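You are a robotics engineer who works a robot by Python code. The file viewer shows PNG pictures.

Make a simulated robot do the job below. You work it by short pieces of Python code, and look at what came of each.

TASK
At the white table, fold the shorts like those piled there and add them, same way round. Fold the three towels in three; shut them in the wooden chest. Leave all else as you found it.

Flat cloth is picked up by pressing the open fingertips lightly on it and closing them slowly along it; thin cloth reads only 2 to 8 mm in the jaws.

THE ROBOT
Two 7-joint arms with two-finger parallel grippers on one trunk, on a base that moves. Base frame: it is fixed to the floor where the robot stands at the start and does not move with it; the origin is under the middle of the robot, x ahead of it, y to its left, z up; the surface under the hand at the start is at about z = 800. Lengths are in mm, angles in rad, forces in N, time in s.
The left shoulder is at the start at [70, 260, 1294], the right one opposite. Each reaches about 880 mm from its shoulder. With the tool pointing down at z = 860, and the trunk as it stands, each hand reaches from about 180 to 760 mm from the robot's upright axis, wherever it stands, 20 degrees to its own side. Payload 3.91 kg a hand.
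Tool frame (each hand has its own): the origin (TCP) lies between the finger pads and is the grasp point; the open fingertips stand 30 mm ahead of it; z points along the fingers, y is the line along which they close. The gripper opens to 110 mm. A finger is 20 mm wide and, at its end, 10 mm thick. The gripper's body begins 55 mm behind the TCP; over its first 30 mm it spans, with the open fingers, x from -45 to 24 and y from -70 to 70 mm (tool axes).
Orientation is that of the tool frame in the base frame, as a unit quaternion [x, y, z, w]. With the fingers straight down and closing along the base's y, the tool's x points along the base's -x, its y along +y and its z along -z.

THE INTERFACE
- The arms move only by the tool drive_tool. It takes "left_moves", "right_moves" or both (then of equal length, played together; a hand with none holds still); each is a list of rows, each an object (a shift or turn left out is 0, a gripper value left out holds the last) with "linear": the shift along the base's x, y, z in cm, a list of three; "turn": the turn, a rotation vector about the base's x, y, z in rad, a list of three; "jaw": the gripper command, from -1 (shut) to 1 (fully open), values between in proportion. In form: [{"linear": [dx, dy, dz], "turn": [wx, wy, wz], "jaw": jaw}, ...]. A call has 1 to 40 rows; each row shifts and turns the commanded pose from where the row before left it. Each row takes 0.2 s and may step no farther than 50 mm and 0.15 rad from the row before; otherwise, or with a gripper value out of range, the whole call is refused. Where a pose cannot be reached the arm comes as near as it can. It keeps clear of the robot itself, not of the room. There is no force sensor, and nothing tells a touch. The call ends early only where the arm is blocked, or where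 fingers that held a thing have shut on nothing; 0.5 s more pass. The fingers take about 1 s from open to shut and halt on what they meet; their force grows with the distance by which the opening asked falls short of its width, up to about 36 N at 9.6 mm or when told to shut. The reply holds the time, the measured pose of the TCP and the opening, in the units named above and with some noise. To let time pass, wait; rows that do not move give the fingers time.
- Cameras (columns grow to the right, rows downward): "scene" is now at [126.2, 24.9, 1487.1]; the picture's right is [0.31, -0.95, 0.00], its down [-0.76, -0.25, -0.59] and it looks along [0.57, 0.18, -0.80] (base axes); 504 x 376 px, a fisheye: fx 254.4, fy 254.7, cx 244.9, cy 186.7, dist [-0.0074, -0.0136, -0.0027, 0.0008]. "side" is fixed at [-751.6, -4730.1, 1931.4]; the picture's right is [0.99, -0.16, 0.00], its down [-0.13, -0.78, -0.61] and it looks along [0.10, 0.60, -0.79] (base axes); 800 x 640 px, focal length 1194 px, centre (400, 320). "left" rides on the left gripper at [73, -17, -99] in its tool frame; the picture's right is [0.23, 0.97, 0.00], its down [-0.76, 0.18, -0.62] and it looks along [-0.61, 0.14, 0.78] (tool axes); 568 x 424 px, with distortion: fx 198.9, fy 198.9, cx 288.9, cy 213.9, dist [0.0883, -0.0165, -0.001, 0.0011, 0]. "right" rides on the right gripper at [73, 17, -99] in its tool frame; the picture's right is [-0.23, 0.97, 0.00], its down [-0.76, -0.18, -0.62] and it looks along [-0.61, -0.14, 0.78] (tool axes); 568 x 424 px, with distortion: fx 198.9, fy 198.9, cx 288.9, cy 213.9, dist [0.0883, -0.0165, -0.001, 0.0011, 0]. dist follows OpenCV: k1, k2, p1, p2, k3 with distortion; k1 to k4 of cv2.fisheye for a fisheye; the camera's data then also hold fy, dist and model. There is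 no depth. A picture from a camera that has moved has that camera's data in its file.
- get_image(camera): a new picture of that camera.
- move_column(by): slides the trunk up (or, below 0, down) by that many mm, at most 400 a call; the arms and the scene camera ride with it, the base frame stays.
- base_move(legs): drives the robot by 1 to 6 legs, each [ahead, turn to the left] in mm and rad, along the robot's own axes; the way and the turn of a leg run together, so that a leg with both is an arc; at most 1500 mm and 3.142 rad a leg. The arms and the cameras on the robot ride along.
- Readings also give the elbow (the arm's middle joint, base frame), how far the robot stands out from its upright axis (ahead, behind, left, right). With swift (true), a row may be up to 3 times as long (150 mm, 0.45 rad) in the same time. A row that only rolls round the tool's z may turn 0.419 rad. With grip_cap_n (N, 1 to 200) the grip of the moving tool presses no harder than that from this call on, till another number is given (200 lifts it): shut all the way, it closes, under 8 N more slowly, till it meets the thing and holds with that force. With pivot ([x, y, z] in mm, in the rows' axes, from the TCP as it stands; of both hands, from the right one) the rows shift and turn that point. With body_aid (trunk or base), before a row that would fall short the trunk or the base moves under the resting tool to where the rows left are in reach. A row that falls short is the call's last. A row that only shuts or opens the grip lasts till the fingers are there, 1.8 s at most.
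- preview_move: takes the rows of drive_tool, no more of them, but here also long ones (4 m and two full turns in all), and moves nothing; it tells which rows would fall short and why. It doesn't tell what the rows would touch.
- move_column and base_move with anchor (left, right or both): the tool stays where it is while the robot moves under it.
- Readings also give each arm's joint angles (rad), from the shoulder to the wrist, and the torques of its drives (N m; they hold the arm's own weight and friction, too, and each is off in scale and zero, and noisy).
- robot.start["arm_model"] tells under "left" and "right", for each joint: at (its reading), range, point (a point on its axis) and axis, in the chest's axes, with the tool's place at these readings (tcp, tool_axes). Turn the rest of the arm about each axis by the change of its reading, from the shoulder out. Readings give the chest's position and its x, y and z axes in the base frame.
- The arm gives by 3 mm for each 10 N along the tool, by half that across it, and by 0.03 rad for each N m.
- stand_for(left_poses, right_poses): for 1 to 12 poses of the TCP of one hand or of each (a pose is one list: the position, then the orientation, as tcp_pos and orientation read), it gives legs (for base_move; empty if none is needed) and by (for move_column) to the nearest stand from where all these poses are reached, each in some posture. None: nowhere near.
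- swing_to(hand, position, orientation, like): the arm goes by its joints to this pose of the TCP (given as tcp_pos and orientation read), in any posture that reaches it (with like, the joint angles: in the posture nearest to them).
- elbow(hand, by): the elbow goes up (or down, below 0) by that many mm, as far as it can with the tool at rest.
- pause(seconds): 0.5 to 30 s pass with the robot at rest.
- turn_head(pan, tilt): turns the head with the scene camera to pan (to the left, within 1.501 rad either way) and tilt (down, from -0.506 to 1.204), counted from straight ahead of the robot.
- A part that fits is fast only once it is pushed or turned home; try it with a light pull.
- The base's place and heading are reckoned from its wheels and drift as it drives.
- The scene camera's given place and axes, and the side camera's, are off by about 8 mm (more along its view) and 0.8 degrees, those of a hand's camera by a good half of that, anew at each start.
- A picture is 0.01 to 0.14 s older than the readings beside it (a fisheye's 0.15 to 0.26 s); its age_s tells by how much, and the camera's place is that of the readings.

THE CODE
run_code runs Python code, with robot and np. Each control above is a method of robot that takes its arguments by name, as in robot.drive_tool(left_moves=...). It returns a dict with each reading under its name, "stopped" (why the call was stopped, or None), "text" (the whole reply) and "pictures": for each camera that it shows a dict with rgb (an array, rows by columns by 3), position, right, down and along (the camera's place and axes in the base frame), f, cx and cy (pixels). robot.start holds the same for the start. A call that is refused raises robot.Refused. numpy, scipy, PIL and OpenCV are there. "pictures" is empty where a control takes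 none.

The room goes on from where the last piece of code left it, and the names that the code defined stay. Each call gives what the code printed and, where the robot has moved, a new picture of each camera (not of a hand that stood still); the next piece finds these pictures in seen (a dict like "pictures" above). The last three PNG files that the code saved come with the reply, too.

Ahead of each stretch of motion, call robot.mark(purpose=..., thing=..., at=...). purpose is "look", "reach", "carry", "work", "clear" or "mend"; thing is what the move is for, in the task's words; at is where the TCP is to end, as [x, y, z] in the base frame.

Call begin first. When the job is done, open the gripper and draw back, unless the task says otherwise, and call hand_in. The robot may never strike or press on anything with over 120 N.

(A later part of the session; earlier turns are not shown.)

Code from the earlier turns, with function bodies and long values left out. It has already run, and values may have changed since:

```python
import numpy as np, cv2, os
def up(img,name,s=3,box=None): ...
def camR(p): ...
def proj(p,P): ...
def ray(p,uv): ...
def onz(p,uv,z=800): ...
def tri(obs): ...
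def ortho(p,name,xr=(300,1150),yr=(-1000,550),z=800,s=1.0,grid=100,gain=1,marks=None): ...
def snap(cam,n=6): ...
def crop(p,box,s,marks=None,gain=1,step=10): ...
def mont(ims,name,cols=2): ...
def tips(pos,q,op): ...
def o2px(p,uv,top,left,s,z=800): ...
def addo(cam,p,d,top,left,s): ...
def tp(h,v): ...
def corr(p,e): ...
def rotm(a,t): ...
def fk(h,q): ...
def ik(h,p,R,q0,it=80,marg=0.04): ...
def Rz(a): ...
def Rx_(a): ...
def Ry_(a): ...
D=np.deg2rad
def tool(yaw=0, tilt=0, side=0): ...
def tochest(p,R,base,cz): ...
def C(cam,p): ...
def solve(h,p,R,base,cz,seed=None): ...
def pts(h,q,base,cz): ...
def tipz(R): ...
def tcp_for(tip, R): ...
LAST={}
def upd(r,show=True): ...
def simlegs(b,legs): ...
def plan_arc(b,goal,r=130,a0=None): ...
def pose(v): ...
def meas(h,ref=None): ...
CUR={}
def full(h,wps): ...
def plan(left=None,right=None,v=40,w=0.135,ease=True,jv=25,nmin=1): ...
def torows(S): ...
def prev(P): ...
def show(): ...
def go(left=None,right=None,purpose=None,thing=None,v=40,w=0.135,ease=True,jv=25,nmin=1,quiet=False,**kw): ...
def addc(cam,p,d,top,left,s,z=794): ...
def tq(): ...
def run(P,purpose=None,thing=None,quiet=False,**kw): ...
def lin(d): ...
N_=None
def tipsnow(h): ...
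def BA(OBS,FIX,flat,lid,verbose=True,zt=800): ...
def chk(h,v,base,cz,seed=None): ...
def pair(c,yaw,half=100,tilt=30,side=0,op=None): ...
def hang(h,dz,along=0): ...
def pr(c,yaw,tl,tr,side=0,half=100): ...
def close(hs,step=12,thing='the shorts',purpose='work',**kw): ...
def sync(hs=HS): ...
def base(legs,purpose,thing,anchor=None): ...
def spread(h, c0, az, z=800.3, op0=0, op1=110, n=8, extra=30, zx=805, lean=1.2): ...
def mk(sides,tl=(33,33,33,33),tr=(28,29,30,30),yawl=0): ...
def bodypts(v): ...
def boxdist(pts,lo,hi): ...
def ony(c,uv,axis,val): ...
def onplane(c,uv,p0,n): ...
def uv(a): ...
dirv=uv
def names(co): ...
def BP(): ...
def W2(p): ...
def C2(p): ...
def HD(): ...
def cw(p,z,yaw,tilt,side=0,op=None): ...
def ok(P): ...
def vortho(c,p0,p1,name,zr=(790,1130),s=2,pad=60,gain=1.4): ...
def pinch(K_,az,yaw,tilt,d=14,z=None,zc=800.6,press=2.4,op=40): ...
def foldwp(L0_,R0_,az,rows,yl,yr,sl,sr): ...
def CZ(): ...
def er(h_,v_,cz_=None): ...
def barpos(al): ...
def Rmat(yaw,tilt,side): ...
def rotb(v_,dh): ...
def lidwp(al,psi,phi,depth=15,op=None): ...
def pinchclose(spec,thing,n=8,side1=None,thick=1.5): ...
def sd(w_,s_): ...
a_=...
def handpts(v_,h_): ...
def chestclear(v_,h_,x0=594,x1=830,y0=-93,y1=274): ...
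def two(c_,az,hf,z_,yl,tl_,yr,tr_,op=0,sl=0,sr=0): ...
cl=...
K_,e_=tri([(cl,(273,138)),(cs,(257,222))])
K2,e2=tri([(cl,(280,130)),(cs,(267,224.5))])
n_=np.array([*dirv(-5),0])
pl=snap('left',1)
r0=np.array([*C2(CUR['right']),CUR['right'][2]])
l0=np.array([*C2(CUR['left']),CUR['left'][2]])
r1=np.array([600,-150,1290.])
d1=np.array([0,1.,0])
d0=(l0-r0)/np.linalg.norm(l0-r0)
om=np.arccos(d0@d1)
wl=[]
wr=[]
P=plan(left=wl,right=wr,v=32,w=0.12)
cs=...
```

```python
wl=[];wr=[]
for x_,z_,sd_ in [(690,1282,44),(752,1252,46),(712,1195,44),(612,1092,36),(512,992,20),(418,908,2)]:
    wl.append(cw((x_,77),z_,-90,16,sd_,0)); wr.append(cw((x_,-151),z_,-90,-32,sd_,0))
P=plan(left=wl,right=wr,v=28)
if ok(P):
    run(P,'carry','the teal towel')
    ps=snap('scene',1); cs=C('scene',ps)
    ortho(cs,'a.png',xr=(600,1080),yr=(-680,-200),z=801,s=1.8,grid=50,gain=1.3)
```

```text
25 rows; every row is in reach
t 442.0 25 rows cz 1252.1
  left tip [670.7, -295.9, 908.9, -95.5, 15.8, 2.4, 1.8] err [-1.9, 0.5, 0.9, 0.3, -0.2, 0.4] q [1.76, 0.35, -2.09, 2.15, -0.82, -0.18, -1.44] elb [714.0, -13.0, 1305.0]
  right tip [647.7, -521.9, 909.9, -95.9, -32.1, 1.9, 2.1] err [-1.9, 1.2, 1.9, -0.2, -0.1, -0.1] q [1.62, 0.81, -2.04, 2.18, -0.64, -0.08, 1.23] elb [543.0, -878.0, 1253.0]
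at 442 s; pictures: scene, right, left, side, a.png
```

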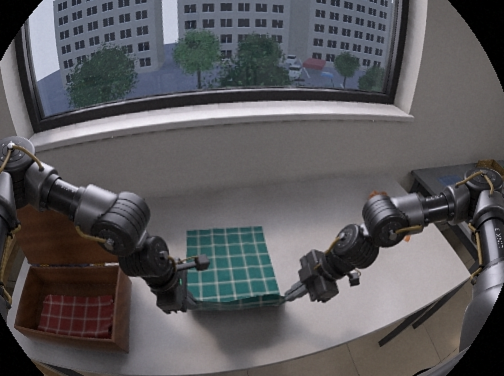

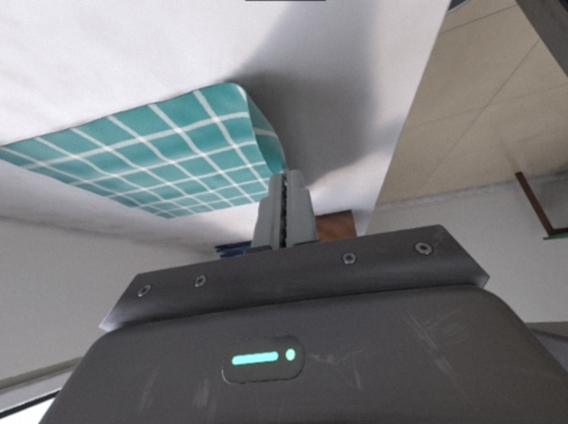

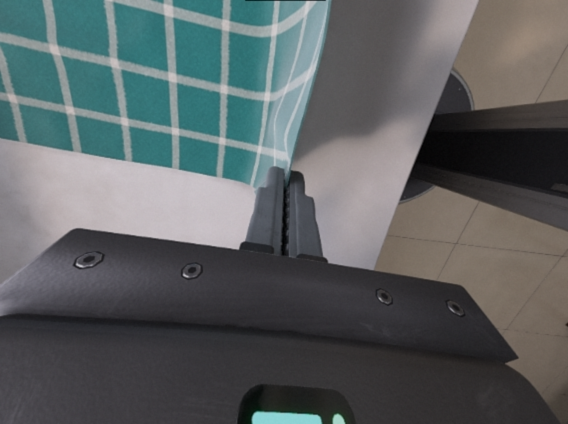

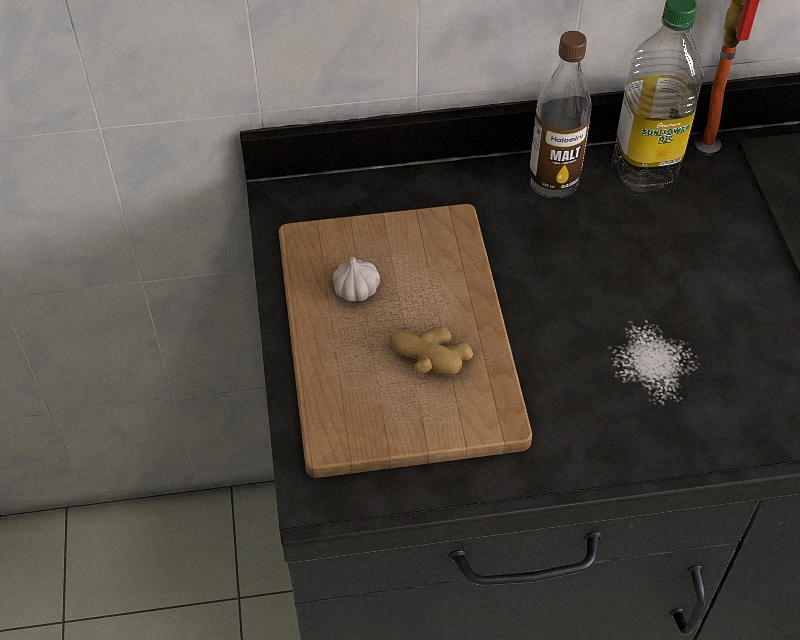

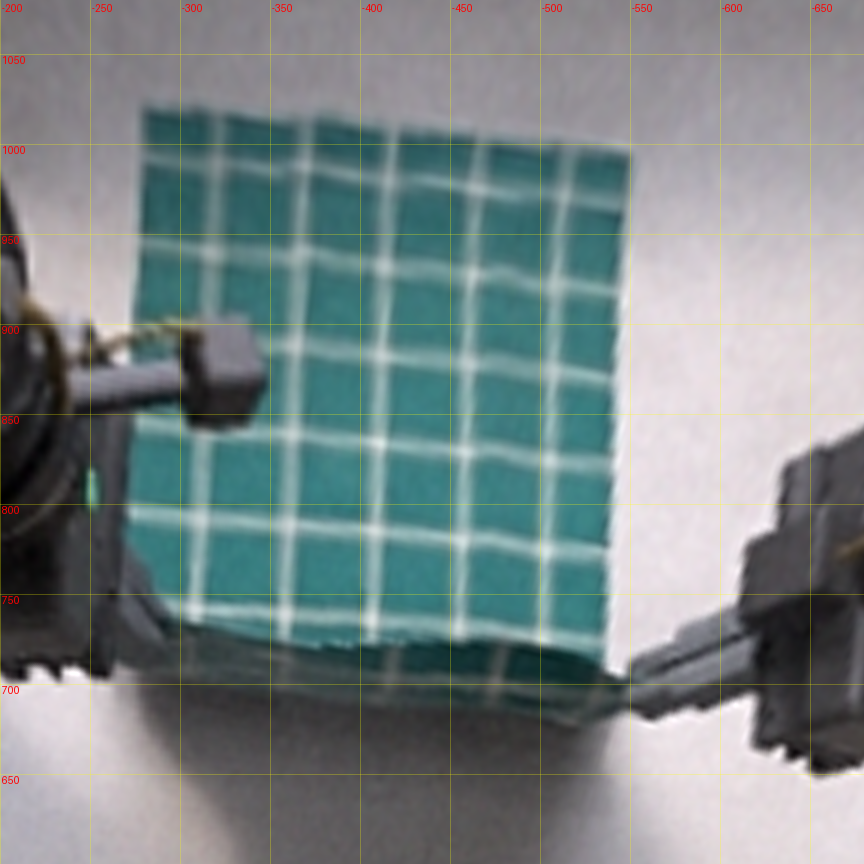

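```python
cl=C('left',seen['left']); cr=C('right',seen['right'])
ortho(cl,'a.png',xr=(640,1060),yr=(-600,-240),z=801,s=2,grid=20,gain=1.1)
ortho(cr,'b.png',xr=(640,1060),yr=(-600,-240),z=801,s=2,grid=20,gain=1.1)
for dx in (0,-30,-50):
    print(dx,[(tl_,er('left',pinch((1021+dx,-279),-138.5,-48.5,tl_)),er('right',pinch((996+dx,-551),131.5,41.5,tl_))) for tl_ in (15,25,35)])
```

```text
0 [(15, 6, 7), (25, 0, 0), (35, 0, 0)]
-30 [(15, 0, 0), (25, 0, 0), (35, 0, 0)]
-50 [(15, 0, 0), (25, 0, 0), (35, 0, 0)]
at 442 s; pictures: a.png, b.png
```

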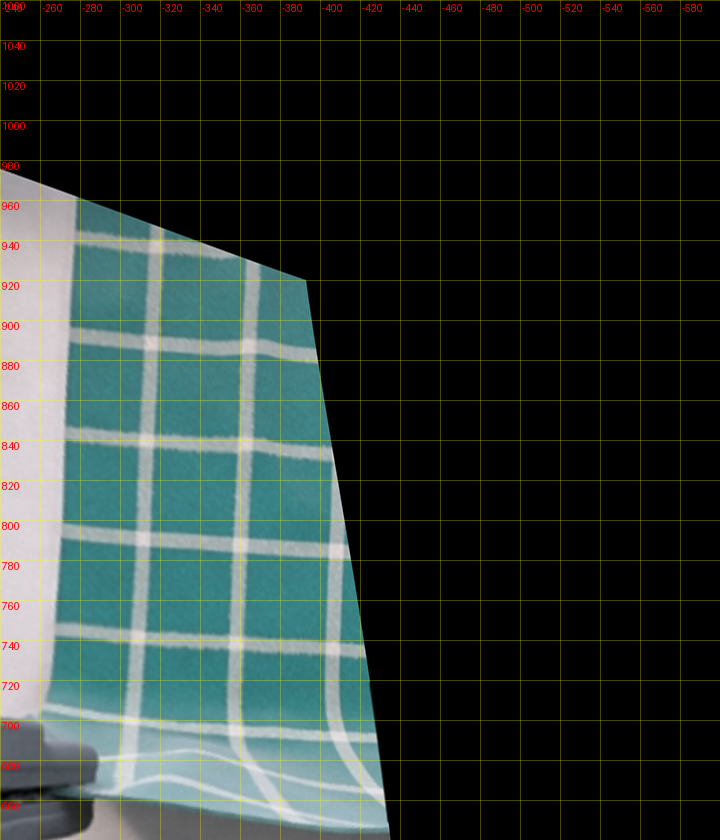

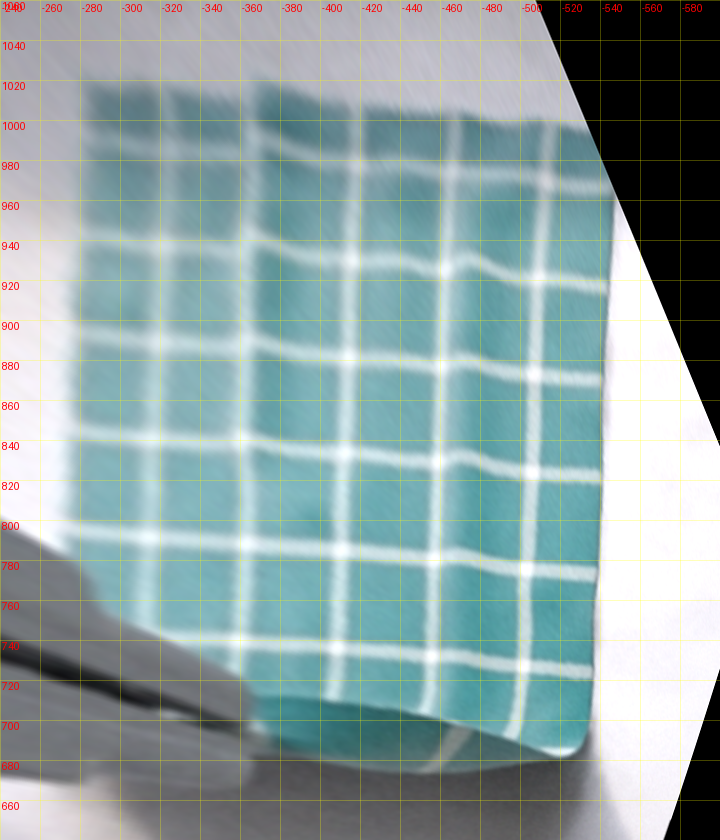

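```python
P=plan(left=[(742,-289,910,-90,20,-6,0),(803,-287.5,873,-80,24,-14,0),(849,-289.5,817,-72,24,-12,0)],
       right=[(724,-516,910,-98,-32,-6,0),(787,-515,873,-106,-32,-14,0),(834,-516,817,-112,-30,-12,0)],v=24)
if ok(P):
    run(P,'work','first fold of the teal towel')
    ps=snap('scene',1); cs=C('scene',ps)
    ortho(cs,'a.png',xr=(600,1080),yr=(-680,-200),z=802,s=1.8,grid=50,gain=1.3)
```

```text
11 rows; every row is in reach
t 445.5 11 rows cz 1249.7
  left tip [847.5, -288.7, 818.5, -71.9, 24.2, -11.8, 1.8] err [-1.5, 0.8, 1.5, 0.1, 0.2, 0.2] q [1.48, 0.37, -2.06, 1.3, -0.64, 0.3, -1.63] elb [713.0, -7.0, 1202.0]
  right tip [831.9, -515.4, 818.9, -112.0, -30.1, -11.9, 2.1] err [-2.1, 0.6, 1.9, 0.0, -0.1, 0.1] q [1.44, 0.42, -2.02, 1.22, -0.63, 0.44, 1.28] elb [626.0, -759.0, 1189.0]
at 446 s; pictures: scene, right, left, side, a.png
```

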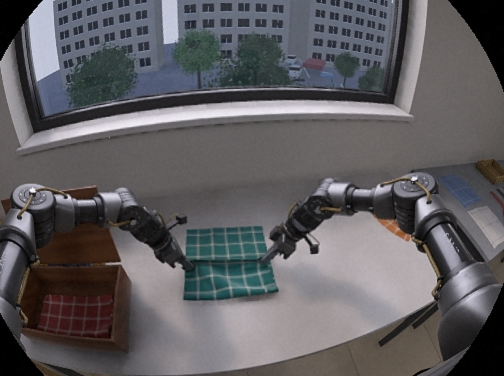

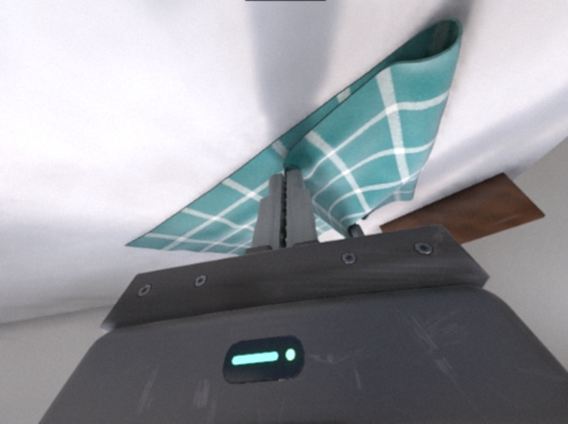

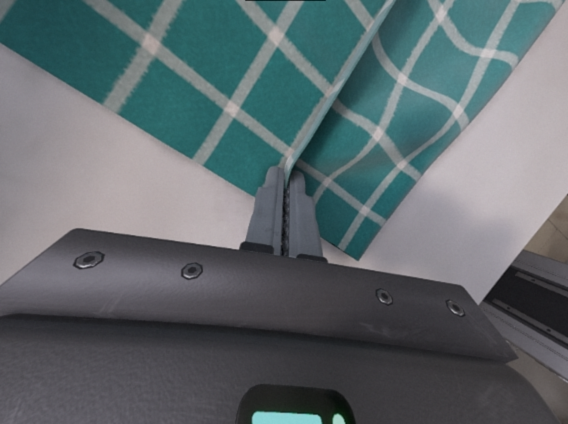

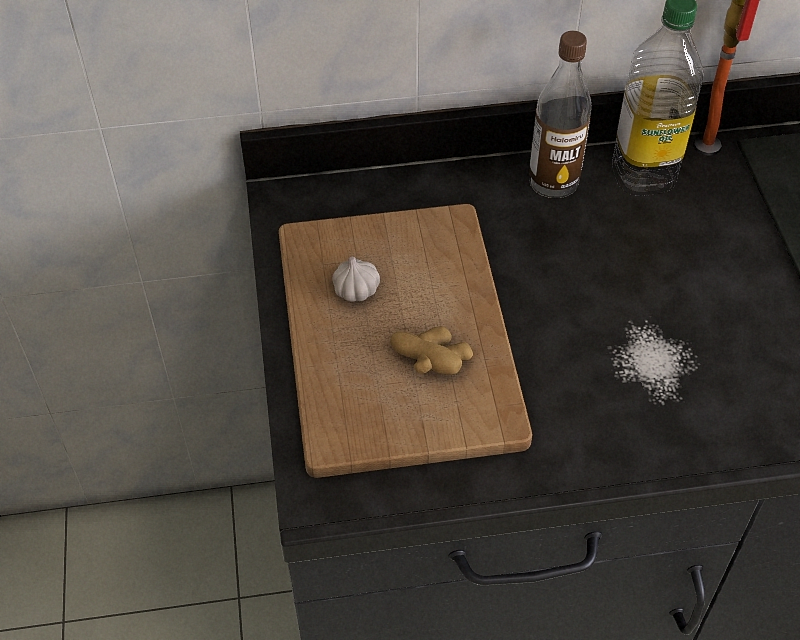

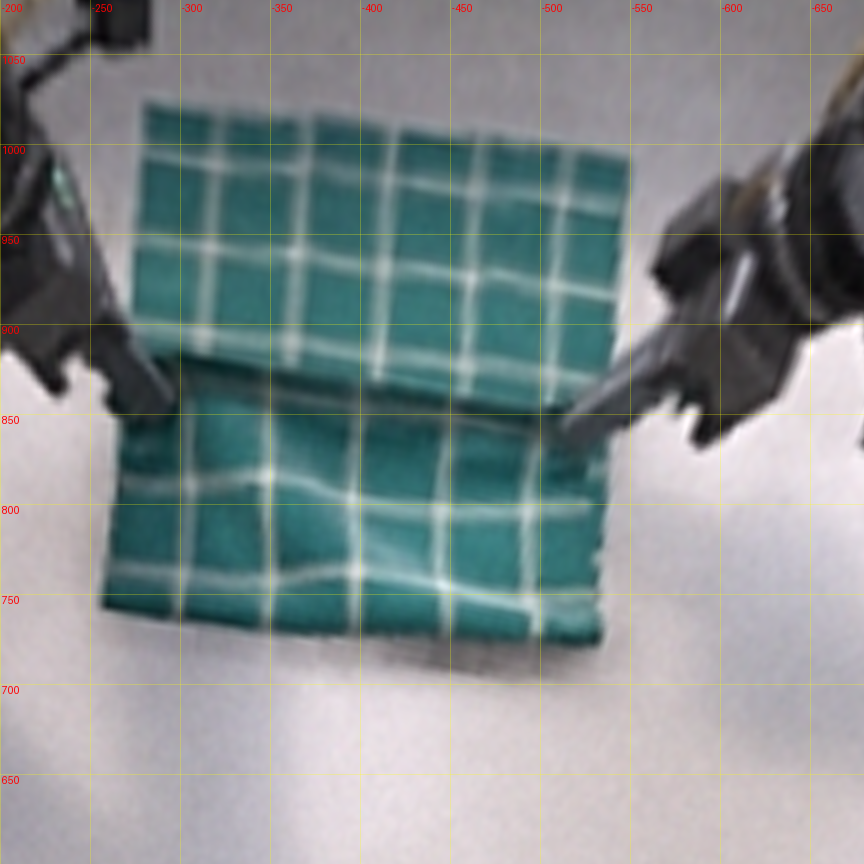

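```python
lt=CUR['left'][:2].copy(); rt=CUR['right'][:2].copy(); ol=dirv(15); or_=dirv(-20)
FL=np.array([1019,-280.]); FR=np.array([995,-550.])
P=plan(left=[(*(lt+9*ol),816,N_,22,-5,22),(*(lt+32*ol),817,-68,20,0,30),(*(lt+62*ol),858,-60,22,0,40),pinch(FL,-139,-49,25,z=838)],
       right=[(*(rt+9*or_),816,N_,-27,-5,22),(*(rt+32*or_),817,-108,-22,0,30),(*(rt+62*or_),858,-70,-8,0,40),pinch(FR,131,41,25,z=838)],v=30,jv=12,w=0.145)
if ok(P):
    run(P,'reach','the far corners of the teal towel')
    ps=snap('scene',1); cs=C('scene',ps); pl=snap('left',1); cl=C('left',pl); prr=snap('right',1); cr=C('right',prr)
    ortho(cs,'a.png',xr=(600,1080),yr=(-680,-200),z=802,s=1.8,grid=50,gain=1.3)
    ortho(cl,'b.png',xr=(820,1060),yr=(-440,-240),z=801,s=3,grid=10,gain=1.3)
    ortho(cr,'c.png',xr=(800,1040),yr=(-590,-390),z=801,s=3,grid=10,gain=1.3)
```

```text
24 rows; every row is in reach
t 450.9 24 rows cz 1248.8
  left tip [1011.3, -293.2, 839.5, -49.3, 24.8, -0.1, 40.2] err [-1.7, 1.3, 1.5, -0.3, -0.2, -0.1] q [1.46, 0.08, -2.12, 0.65, -0.65, 0.35, -1.48] elb [717.0, -113.0, 1189.0]
  right tip [989.0, -533.7, 839.5, 41.1, 25.1, -0.2, 40.6] err [-2.1, 1.2, 1.5, 0.1, 0.1, -0.2] q [1.48, 0.08, -2.27, 0.65, -0.52, 0.46, -1.42] elb [662.0, -642.0, 1194.0]
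at 451 s; pictures: scene, right, left, side, a.png, b.png, c.png
```

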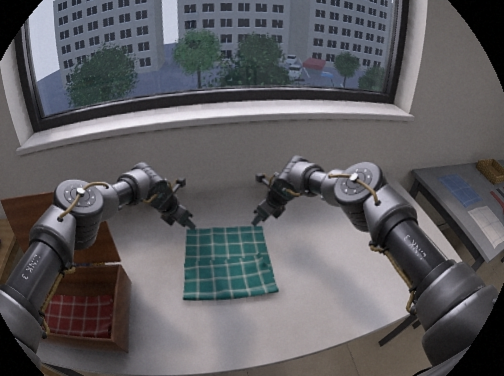

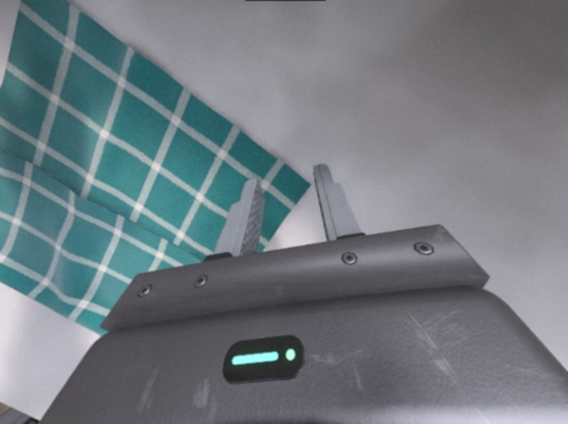

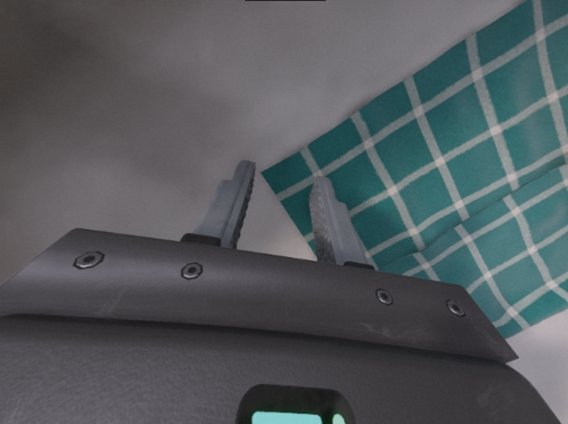

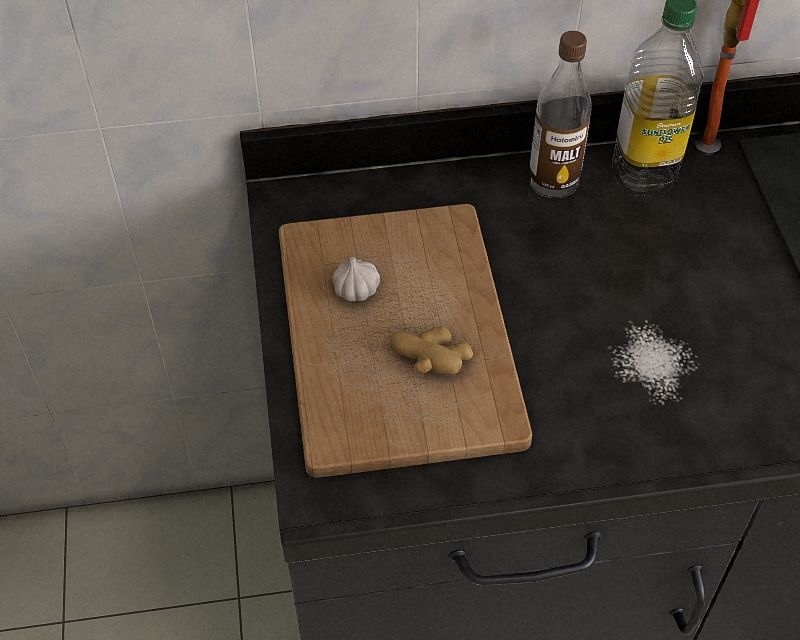

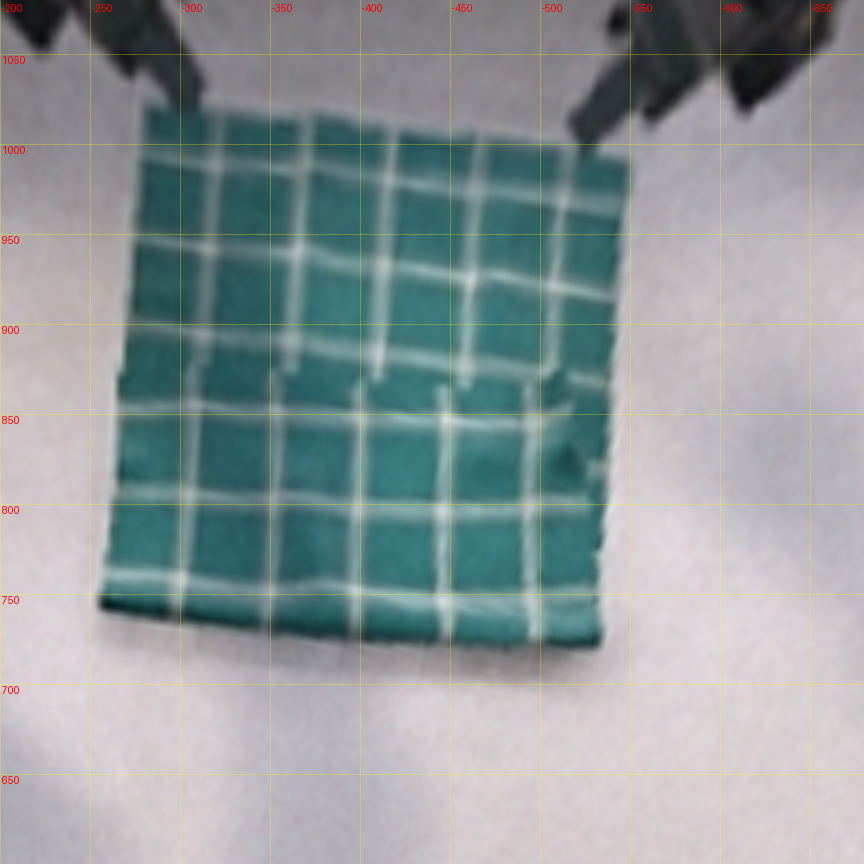

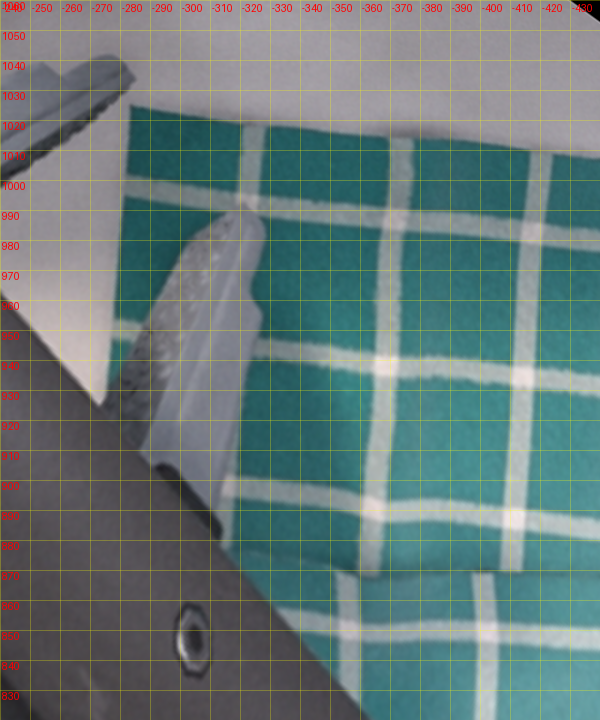

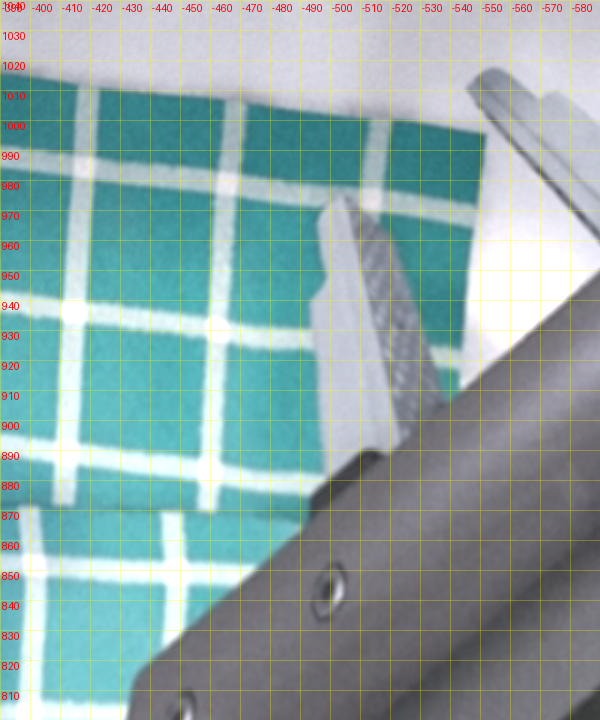

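```python
FL=np.array([1025,-283.]); FR=np.array([996,-552.])
def cmdfix(w_,dx=1.5,dy=-1.0,dz=-0.8): w_=list(w_); w_[0]+=dx; w_[1]+=dy; w_[2]+=dz; return tuple(w_)
sync()
P=plan(left=[pinch(FL,-141,-51,26)],right=[pinch(FR,129,39,26)],v=14)
if ok(P):
    run(P,'reach','the far corners of the teal towel')
    pinchclose({'left':-141,'right':129},'the teal towel',n=7)
    L0_=CUR['left'][:2].copy(); R0_=CUR['right'][:2].copy(); print(L0_,R0_,np.linalg.norm(L0_-R0_))
    a_=dirv(174.5)
    if max(LAST['left_opening'],LAST['right_opening'])<7:
        go(left=[(*(L0_+20*a_),836,-62,28,0,0)],right=[(*(R0_+20*a_),836,50,28,0,0)],purpose='work',thing='second fold of the teal towel',v=20)
```

```text
5 rows; every row is in reach
t 452.3 5 rows cz 1249.0
  left tip [1018.8, -297.7, 805.9, -50.8, 26.2, 0.1, 40.2] err [0.3, -0.5, 3.3, 0.2, 0.2, 0.1] q [1.34, -0.03, -2.23, 0.36, -0.55, 0.52, -1.5] elb [701.0, -152.0, 1145.0]
  right tip [992.2, -536.7, 805.7, 39.0, 26.3, 0.4, 40.6] err [-0.4, 0.0, 3.1, -0.0, 0.3, 0.4] q [1.38, 0.03, -2.3, 0.48, -0.47, 0.51, -1.41] elb [656.0, -623.0, 1155.0]
t 454.3 9 rows cz 1248.8
  left tip [1005.0, -308.9, 806.1, -50.7, 26.5, 0.2, 1.4] err [0.9, -0.0, 3.5, 0.3, 0.5, 0.2] q [1.38, 0.04, -2.13, 0.57, -0.58, 0.35, -1.5] elb [709.0, -128.0, 1160.0]
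  right tip [981.2, -521.9, 805.8, 38.7, 26.4, 0.0, 2.1] err [0.2, 0.5, 3.2, -0.3, 0.4, 0.0] q [1.41, 0.08, -2.24, 0.65, -0.49, 0.38, -1.4] elb [658.0, -639.0, 1169.0]
[1004.14799899 -308.89293444] [ 980.98710902 -522.33751352] 214.6974968672785
TEXT ['stopped in row 2 (left hand): the held thing left the tool; the commanded pose is now the measured one']
STOPPED stopped in row 2 (left hand): the held thing left the tool; the commanded pose is now the measured one
  left tip [984.6, -307.5, 834.8, -61.7, 28.2, 0.2, 0.0] err [0.4, -0.5, -1.2, 0.3, 0.2, 0.2] q [1.47, 0.17, -2.11, 0.84, -0.56, 0.33, -1.61] elb [719.0, -80.0, 1193.0]
  right tip [961.0, -520.2, 836.0, 49.9, 28.0, 0.4, 2.1] err [-0.0, 0.2, 0.0, -0.1, 0.0, 0.4] q [1.49, 0.19, -2.18, 0.87, -0.5, 0.37, -1.57] elb [656.0, -682.0, 1201.0]
Traceback (most recent call last):
  File "code154", line 11, in <module>
    go(left=[(*(L0_+20*a_),836,-62,28,0,0)],right=[(*(R0_+20*a_),836,50,28,0,0)],purpose='work',thing='second fold of the teal towel',v=20)
    ~~^^^^^^^^^^^^^^^^^^^^^^^^^^^^^^^^^^^^^^^^^^^^^^^^^^^^^^^^^^^^^^^^^^^^^^^^^^^^^^^^^^^^^^^^^^^^^^^^^^^^^^^^^^^^^^^^^^^^^^^^^^^^^^^^^^^^^
  File "code11", line 69, in go
    return run(plan(left,right,v,w,ease,jv,nmin),purpose,thing,quiet,**kw)
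  File "code15", line 21, in run
    print('STOPPED',r['stopped']); show(); sync(list(P)); raise RuntimeError('stopped')
                                                          ^^^^^^^^^^^^^^^^^^^^^^^^^^^^^
RuntimeError: stopped
at 455 s; pictures: scene, right, left, side
```

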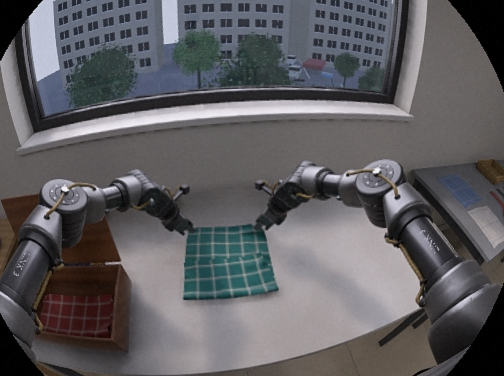

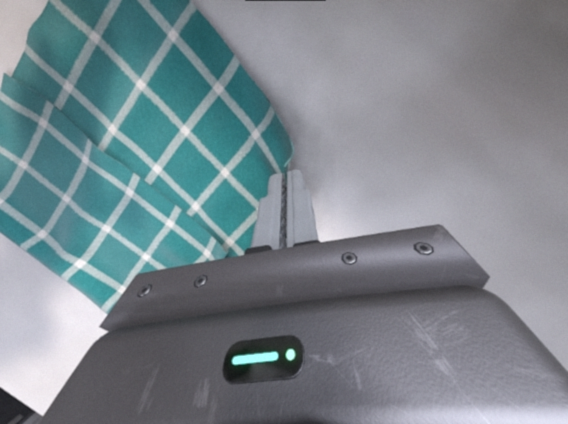

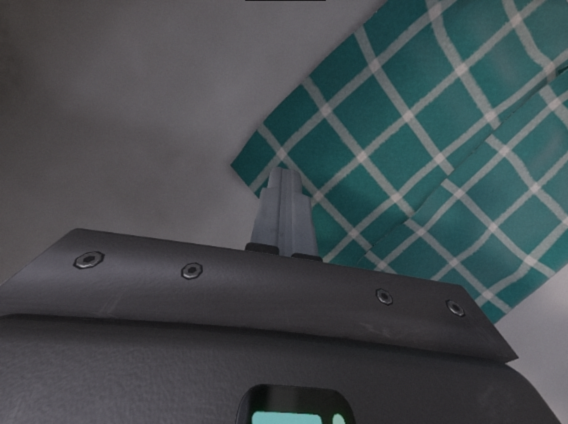

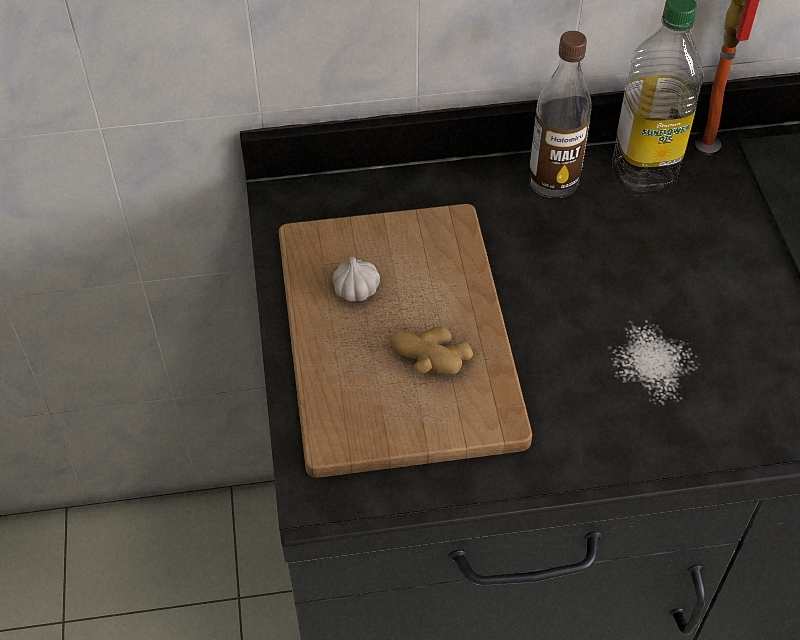

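```python
pl=snap('left',1); cl=C('left',pl); ps=snap('scene',1); cs=C('scene',ps)
ortho(cl,'b.png',xr=(900,1060),yr=(-400,-240),z=801,s=4.5,grid=10,gain=1.6)
print(onz(cl,(230.5,166),801),CUR)
```

```text
[[1022.22712725 -291.26854865  801.        ]] {'left': array([ 9.84612916e+02, -3.07508418e+02,  8.34849757e+02, -6.16843905e+01,
        2.81539854e+01,  2.42777028e-01,  0.00000000e+00]), 'right': array([ 9.61031646e+02, -5.20208785e+02,  8.36012132e+02,  4.99479323e+01,
        2.80000195e+01,  3.70964739e-01,  0.00000000e+00])}
at 455 s; pictures: b.png
```

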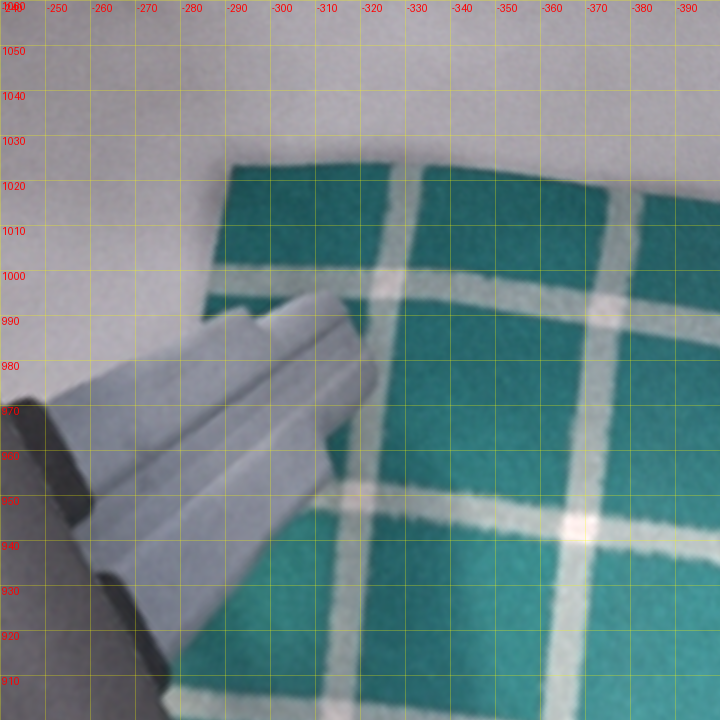

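```python
FL=np.array([1023,-291.5])
w_=sd(pinch(FL,-140,-50,23,d=18,op=48),-1.3)
P=plan(left=[(w_[0]-4,w_[1],828,-51,24,-1,48),w_],v=18,jv=20)
if ok(P):
    run(P,'mend','the far left corner of the teal towel')
    p2=snap('left',1); crop(p2,(200,110,380,260),5,gain=1.8).save('a.png')
    pinchclose({'left':-140},'the teal towel',n=9,side1=4)
    L0_=CUR['left'][:2].copy(); print(L0_,LAST['left_opening'])
    go(left=[(*(L0_+16*a_+[0,3]),836,-58,27,0,0)],purpose='work',thing='second fold of the teal towel',v=15)
```

```text
6 rows; every row is in reach
t 457.0 6 rows cz 1248.5
  left tip [1012.9, -308.0, 804.8, -50.1, 23.2, -1.4, 47.6] err [-0.8, 0.4, 2.7, -0.1, 0.2, -0.1] q [1.32, -0.12, -2.44, 0.23, -0.48, 0.69, -1.32] elb [690.0, -178.0, 1132.0]
  right tip [960.0, -519.8, 837.2, 49.8, 28.1, 0.2, 2.1] err [-1.0, 0.4, 1.2, -0.1, 0.1, -0.1] q [1.49, 0.19, -2.18, 0.87, -0.5, 0.37, -1.57] elb [656.0, -681.0, 1201.0]
t 459.2 11 rows cz 1248.3
  left tip [996.8, -322.4, 805.2, -49.9, 23.2, -3.6, 2.4] err [0.3, 0.5, 3.1, 0.1, 0.2, 0.4] q [1.37, -0.05, -2.3, 0.44, -0.55, 0.56, -1.36] elb [702.0, -160.0, 1155.0]
  right tip [960.1, -519.8, 836.9, 49.8, 28.0, 0.3, 2.1] err [-1.0, 0.4, 0.9, -0.1, -0.0, -0.1] q [1.49, 0.19, -2.18, 0.87, -0.5, 0.37, -1.57] elb [656.0, -681.0, 1200.0]
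[ 996.43923332 -322.85292587] 2.4
t 460.3 4 rows cz 1248.3
  left tip [979.5, -318.6, 837.0, -57.9, 27.0, -0.0, 2.4] err [-1.0, -0.3, 1.0, 0.1, -0.0, -0.0] q [1.5, 0.14, -2.18, 0.89, -0.53, 0.3, -1.46] elb [720.0, -91.0, 1203.0]
  right tip [960.5, -519.9, 836.6, 49.8, 28.0, 0.3, 2.1] err [-0.6, 0.3, 0.6, -0.1, -0.0, -0.1] q [1.49, 0.19, -2.18, 0.87, -0.5, 0.37, -1.57] elb [656.0, -682.0, 1201.0]
at 460 s; pictures: scene, left, side, a.png
```

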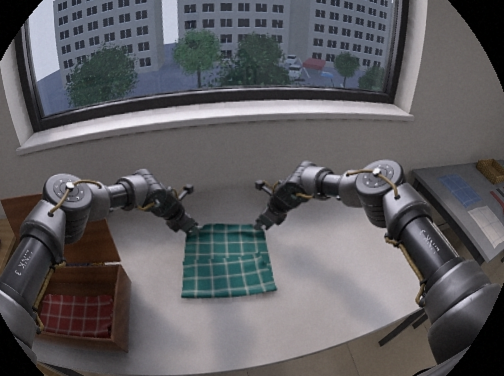

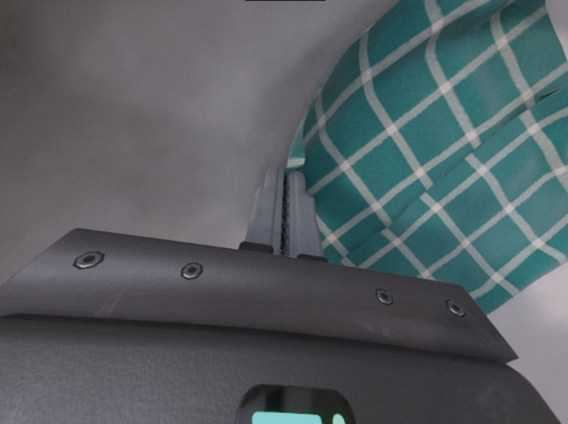

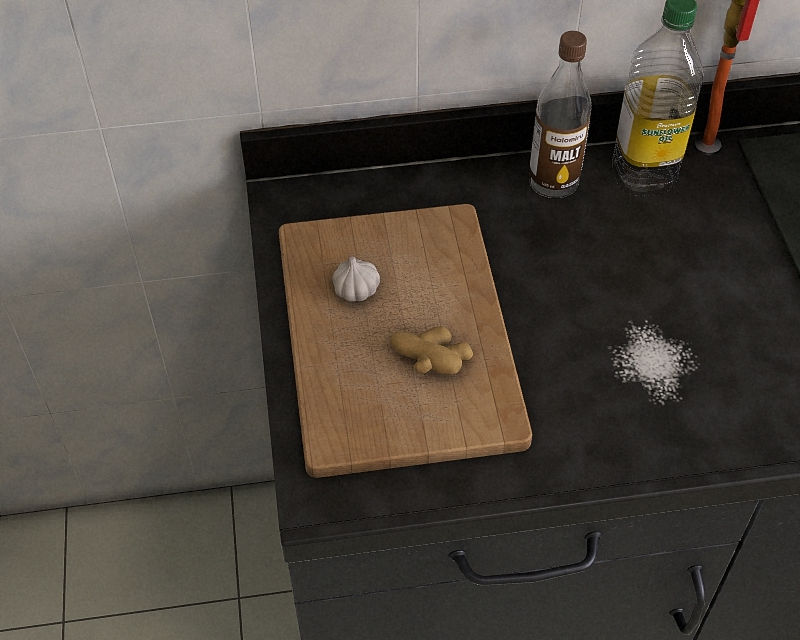

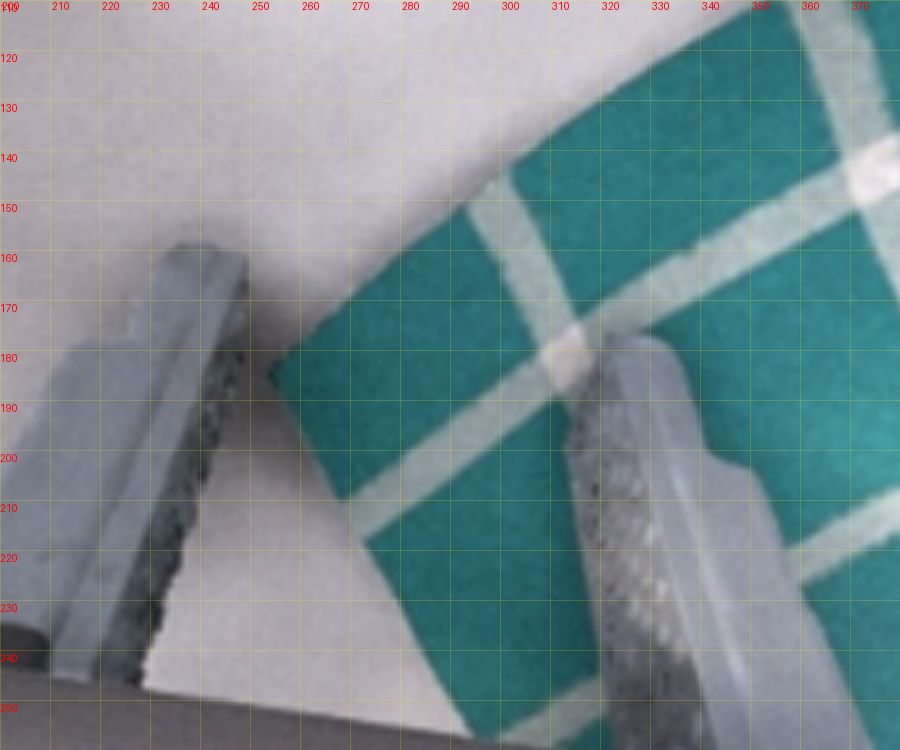

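```python
am=robot.start['arm_model']['left']; print(np.round(np.linalg.norm(np.array(am['point'])-np.array(am['tcp']),axis=1)))
def lidclear(v_,h_='left',elb=None):
    if elb is None: elb=np.array(chk(h_,np.array([*v_[:6],0.]),tuple(BP()),CZ())[2],float)
    R_=Rmat(*v_[3:6]); t_=np.array(v_[:3],float); w_=t_-250*R_[:,2]
    pts_=[elb+(w_-elb)*f_ for f_ in np.linspace(0,1,12)]+[t_-d_*R_[:,2] for d_ in (100,150,200)]
    u_=np.array([np.sin(D(13)),0,np.cos(D(13))]); o_0=np.array([838,0,904.]); best=1e9
    for p_ in pts_:
        s_=np.clip((p_-o_0)@u_,0,243); y_=np.clip(p_[1],-95,276); best=min(best,np.linalg.norm(p_-(o_0+s_*u_+[0,y_,0])))
    return int(best-6-50)
m_=(CUR['left'][:2]+CUR['right'][:2])/2; b_=dirv(84.5); dl=(CUR['left'][:2]-m_)@a_; print(dl)
wl=[];wr=[]
for (s_,z_,hf,yw,tl_,sd_) in [(42,884,105,78,27,12),(100,908,108,98,35,22),(163,872,108.5,116,43,20)]:
    wl.append((*(m_+(s_+dl-2)*a_+(hf+2)*b_),z_,-yw,tl_,sd_,0)); wr.append((*(m_+(s_-dl+2)*a_-(hf-2)*b_),z_,yw-12,tl_+4,-sd_,0))
print([lidclear(w_) for w_ in wl])
P=plan(left=wl,right=wr,v=25)
if min(lidclear(w_) for w_ in wl)>15 and ok(P):
    run(P,'work','second fold of the teal towel')
    ps=snap('scene',1); cs=C('scene',ps)
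    ortho(cs,'a.png',xr=(650,980),yr=(-600,-220),z=804,s=2.4,grid=20,gain=1.3)
```

```text
[521. 506. 450. 399. 267. 190. 135.]
-0.02065999806685958
[31, 19, -21]
at 460 s; pictures: none, as the robot has not moved
```

```python
for yw,tl_,sd_ in [(96,40,22),(96,35,25),(104,35,22),(104,30,20),(90,40,25),(110,28,20)]:
    ww=[(*(m_+s_*a_+110.5*b_),z_,-yw,tl_,sd_,0) for s_,z_ in [(98,908),(161,872),(218,820)]]
    print(yw,tl_,sd_,[lidclear(w_) for w_ in ww],[er('left',w_) for w_ in ww],chestclear(ww[2],'left'),int(handpts(ww[2],'left')[:,2].min()))
```

```text
96 40 22 [6, 50, 84] [0, 0, 0] [93, 72, 31, 350, 70] 810
96 35 25 [29, 69, 101] [0, 0, 0] [87, 88, 44, 365, 96] 810
104 35 22 [4, 43, 79] [0, 0, 0] [108, 81, 41, 356, 64] 810
104 30 20 [18, 56, 90] [0, 0, 0] [109, 95, 58, 376, 95] 811
90 40 25 [30, 69, 101] [0, 0, 0] [70, 77, 34, 359, 94] 809
110 28 20 [14, 50, 85] [0, 0, 0] [117, 97, 59, 378, 100] 812
at 460 s; pictures: none, as the robot has not moved
```

```python
wl=[];wr=[]
for (s_,z_,hf,yl,tl_,sl,yr,tr_,sr) in [(42,884,105,74,27,14,66,31,12),(100,908,108,88,36,26,86,40,22),(163,872,108.5,96,40,25,104,46,20)]:
    wl.append((*(m_+(s_-2)*a_+(hf+2)*b_),z_,-yl,tl_,sl,0)); wr.append((*(m_+(s_+2)*a_-(hf-2)*b_),z_,yr,tr_,-sr,0))
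print([lidclear(w_) for w_ in wl])
P=plan(left=wl,right=wr,v=25)
if min(lidclear(w_) for w_ in wl)>25 and ok(P):
    run(P,'work','second fold of the teal towel')
    ps=snap('scene',1); cs=C('scene',ps)
    ortho(cs,'a.png',xr=(650,980),yr=(-600,-220),z=804,s=2.4,grid=20,gain=1.3)
```

```text
[41, 51, 54]
11 rows; every row is in reach
t 463.2 11 rows cz 1246.4
  left tip [820.5, -293.6, 872.8, -95.7, 40.3, 25.3, 2.4] err [-0.6, 0.3, 0.8, 0.3, 0.3, 0.3] q [1.53, 0.62, -2.18, 1.8, -0.13, -0.14, -2.3] elb [683.0, 88.0, 1215.0]
  right tip [796.0, -509.1, 873.3, 104.0, 46.0, -20.2, 2.1] err [-0.4, 0.3, 1.3, -0.0, 0.0, -0.2] q [1.53, 0.6, -2.2, 1.48, -0.18, 0.52, -2.52] elb [593.0, -820.0, 1215.0]
at 464 s; pictures: scene, right, left, side, a.png
```

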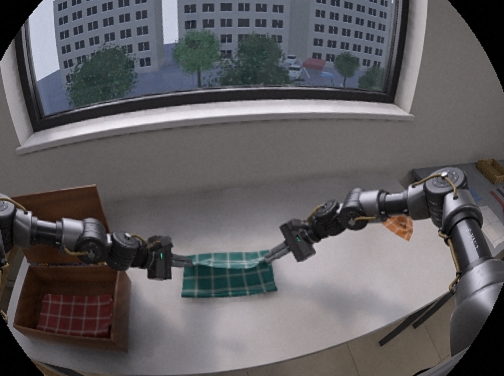

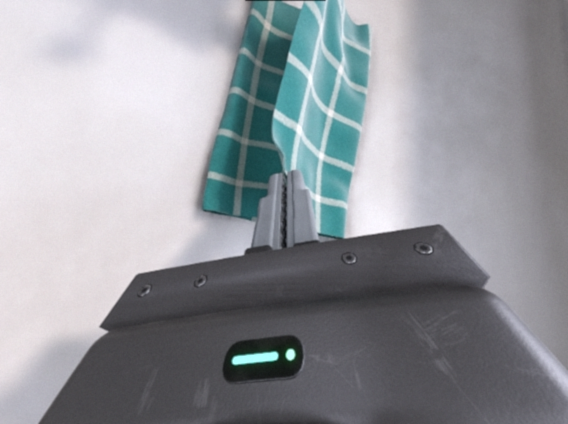

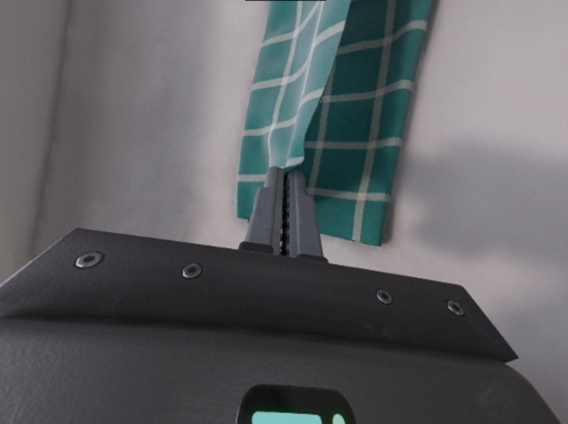

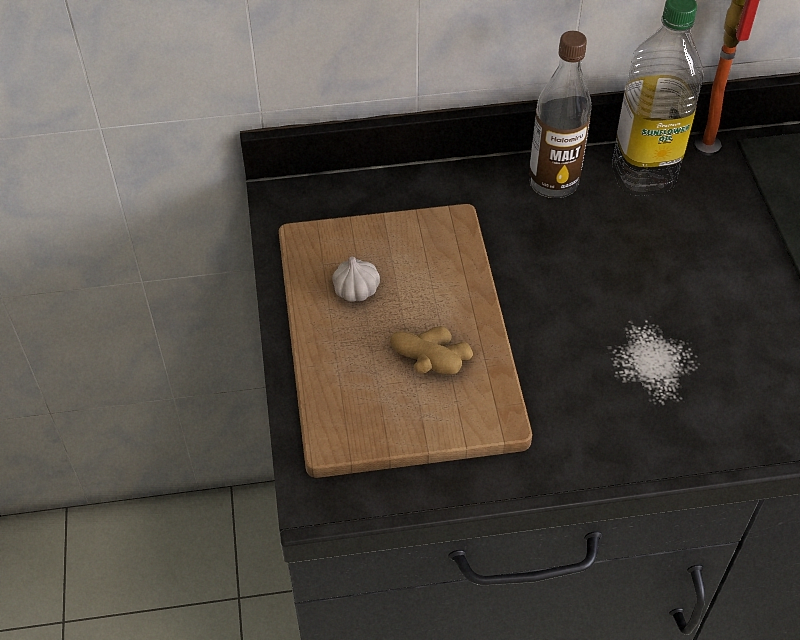

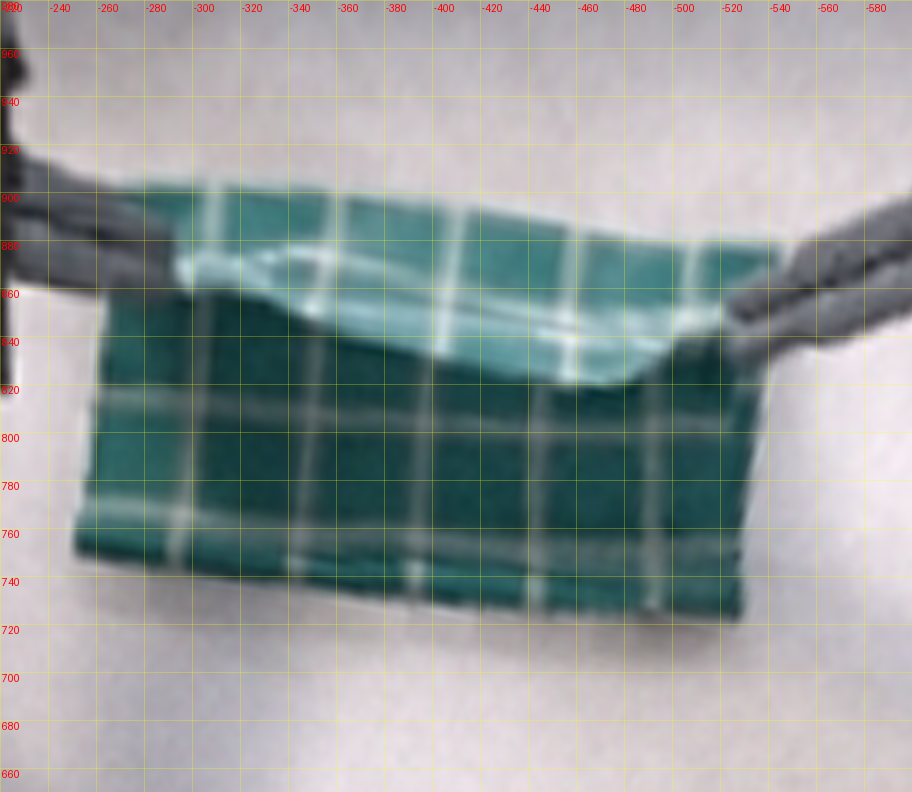

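```python
lt=np.array([773,-288.]); rt=np.array([745,-503.]); ol=dirv(155); or_=dirv(-165)
PL=np.array([749,-251.]); PR=np.array([722,-528.])
P=plan(left=[(*lt,822,-102,36,18,0)],right=[(*rt,822,106,40,-16,0)],v=20)
if ok(P):
    run(P,'work','second fold of the teal towel')
    P=plan(left=[(*(lt+9*ol),821,-106,32,8,22),(*(lt+32*ol),821,-112,26,0,30),(*(lt+36*ol),850,-124,18,0,44),pinch(PL,-51,-141,10,d=22,z=862,op=56)],
           right=[(*(rt+9*or_),821,108,34,-8,22),(*(rt+32*or_),821,112,28,0,30),(*(rt+36*or_),850,118,20,0,44),pinch(PR,39,129,12,d=22,z=862,op=56)],v=22,jv=12)
    if ok(P):
        run(P,'clear','the teal towel')
        ps=snap('scene',1); cs=C('scene',ps); pl=snap('left',1); cl=C('left',pl); prr=snap('right',1); cr=C('right',prr)
        ortho(cs,'a.png',xr=(650,980),yr=(-600,-220),z=806,s=2.4,grid=20,gain=1.3)
        ortho(cl,'b.png',xr=(690,900),yr=(-420,-220),z=806,s=3.5,grid=10,gain=1.3)
        ortho(cr,'c.png',xr=(670,880),yr=(-580,-380),z=806,s=3.5,grid=10,gain=1.3)
```

```text
5 rows; every row is in reach
t 465.0 5 rows cz 1247.8
  left tip [772.5, -287.5, 822.7, -101.9, 36.1, 18.0, 2.4] err [-0.5, 0.5, 0.7, 0.1, 0.1, -0.0] q [1.45, 0.6, -2.17, 1.78, -0.25, -0.09, -2.32] elb [684.0, 79.0, 1191.0]
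  right tip [743.9, -502.4, 822.3, 105.8, 39.8, -16.2, 2.1] err [-1.1, 0.6, 0.3, -0.2, -0.2, -0.2] q [1.49, 0.58, -2.26, 1.61, -0.22, 0.33, -2.53] elb [594.0, -817.0, 1203.0]
10 rows; every row is in reach
t 467.6 10 rows cz 1247.3
  left tip [758.5, -270.8, 863.0, -140.8, 10.1, 0.0, 56.0] err [-1.1, -0.1, 1.0, 0.2, 0.1, 0.0] q [1.75, 0.22, -2.27, 1.65, -0.79, 0.26, -2.49] elb [719.0, -59.0, 1295.0]
  right tip [736.0, -510.2, 862.8, 128.9, 12.2, -0.2, 56.0] err [-0.1, 0.2, 0.8, -0.1, 0.2, -0.2] q [1.73, 0.27, -2.25, 1.63, -0.82, 0.3, -2.56] elb [648.0, -713.0, 1288.0]
at 468 s; pictures: scene, right, left, side, a.png, b.png, c.png
```

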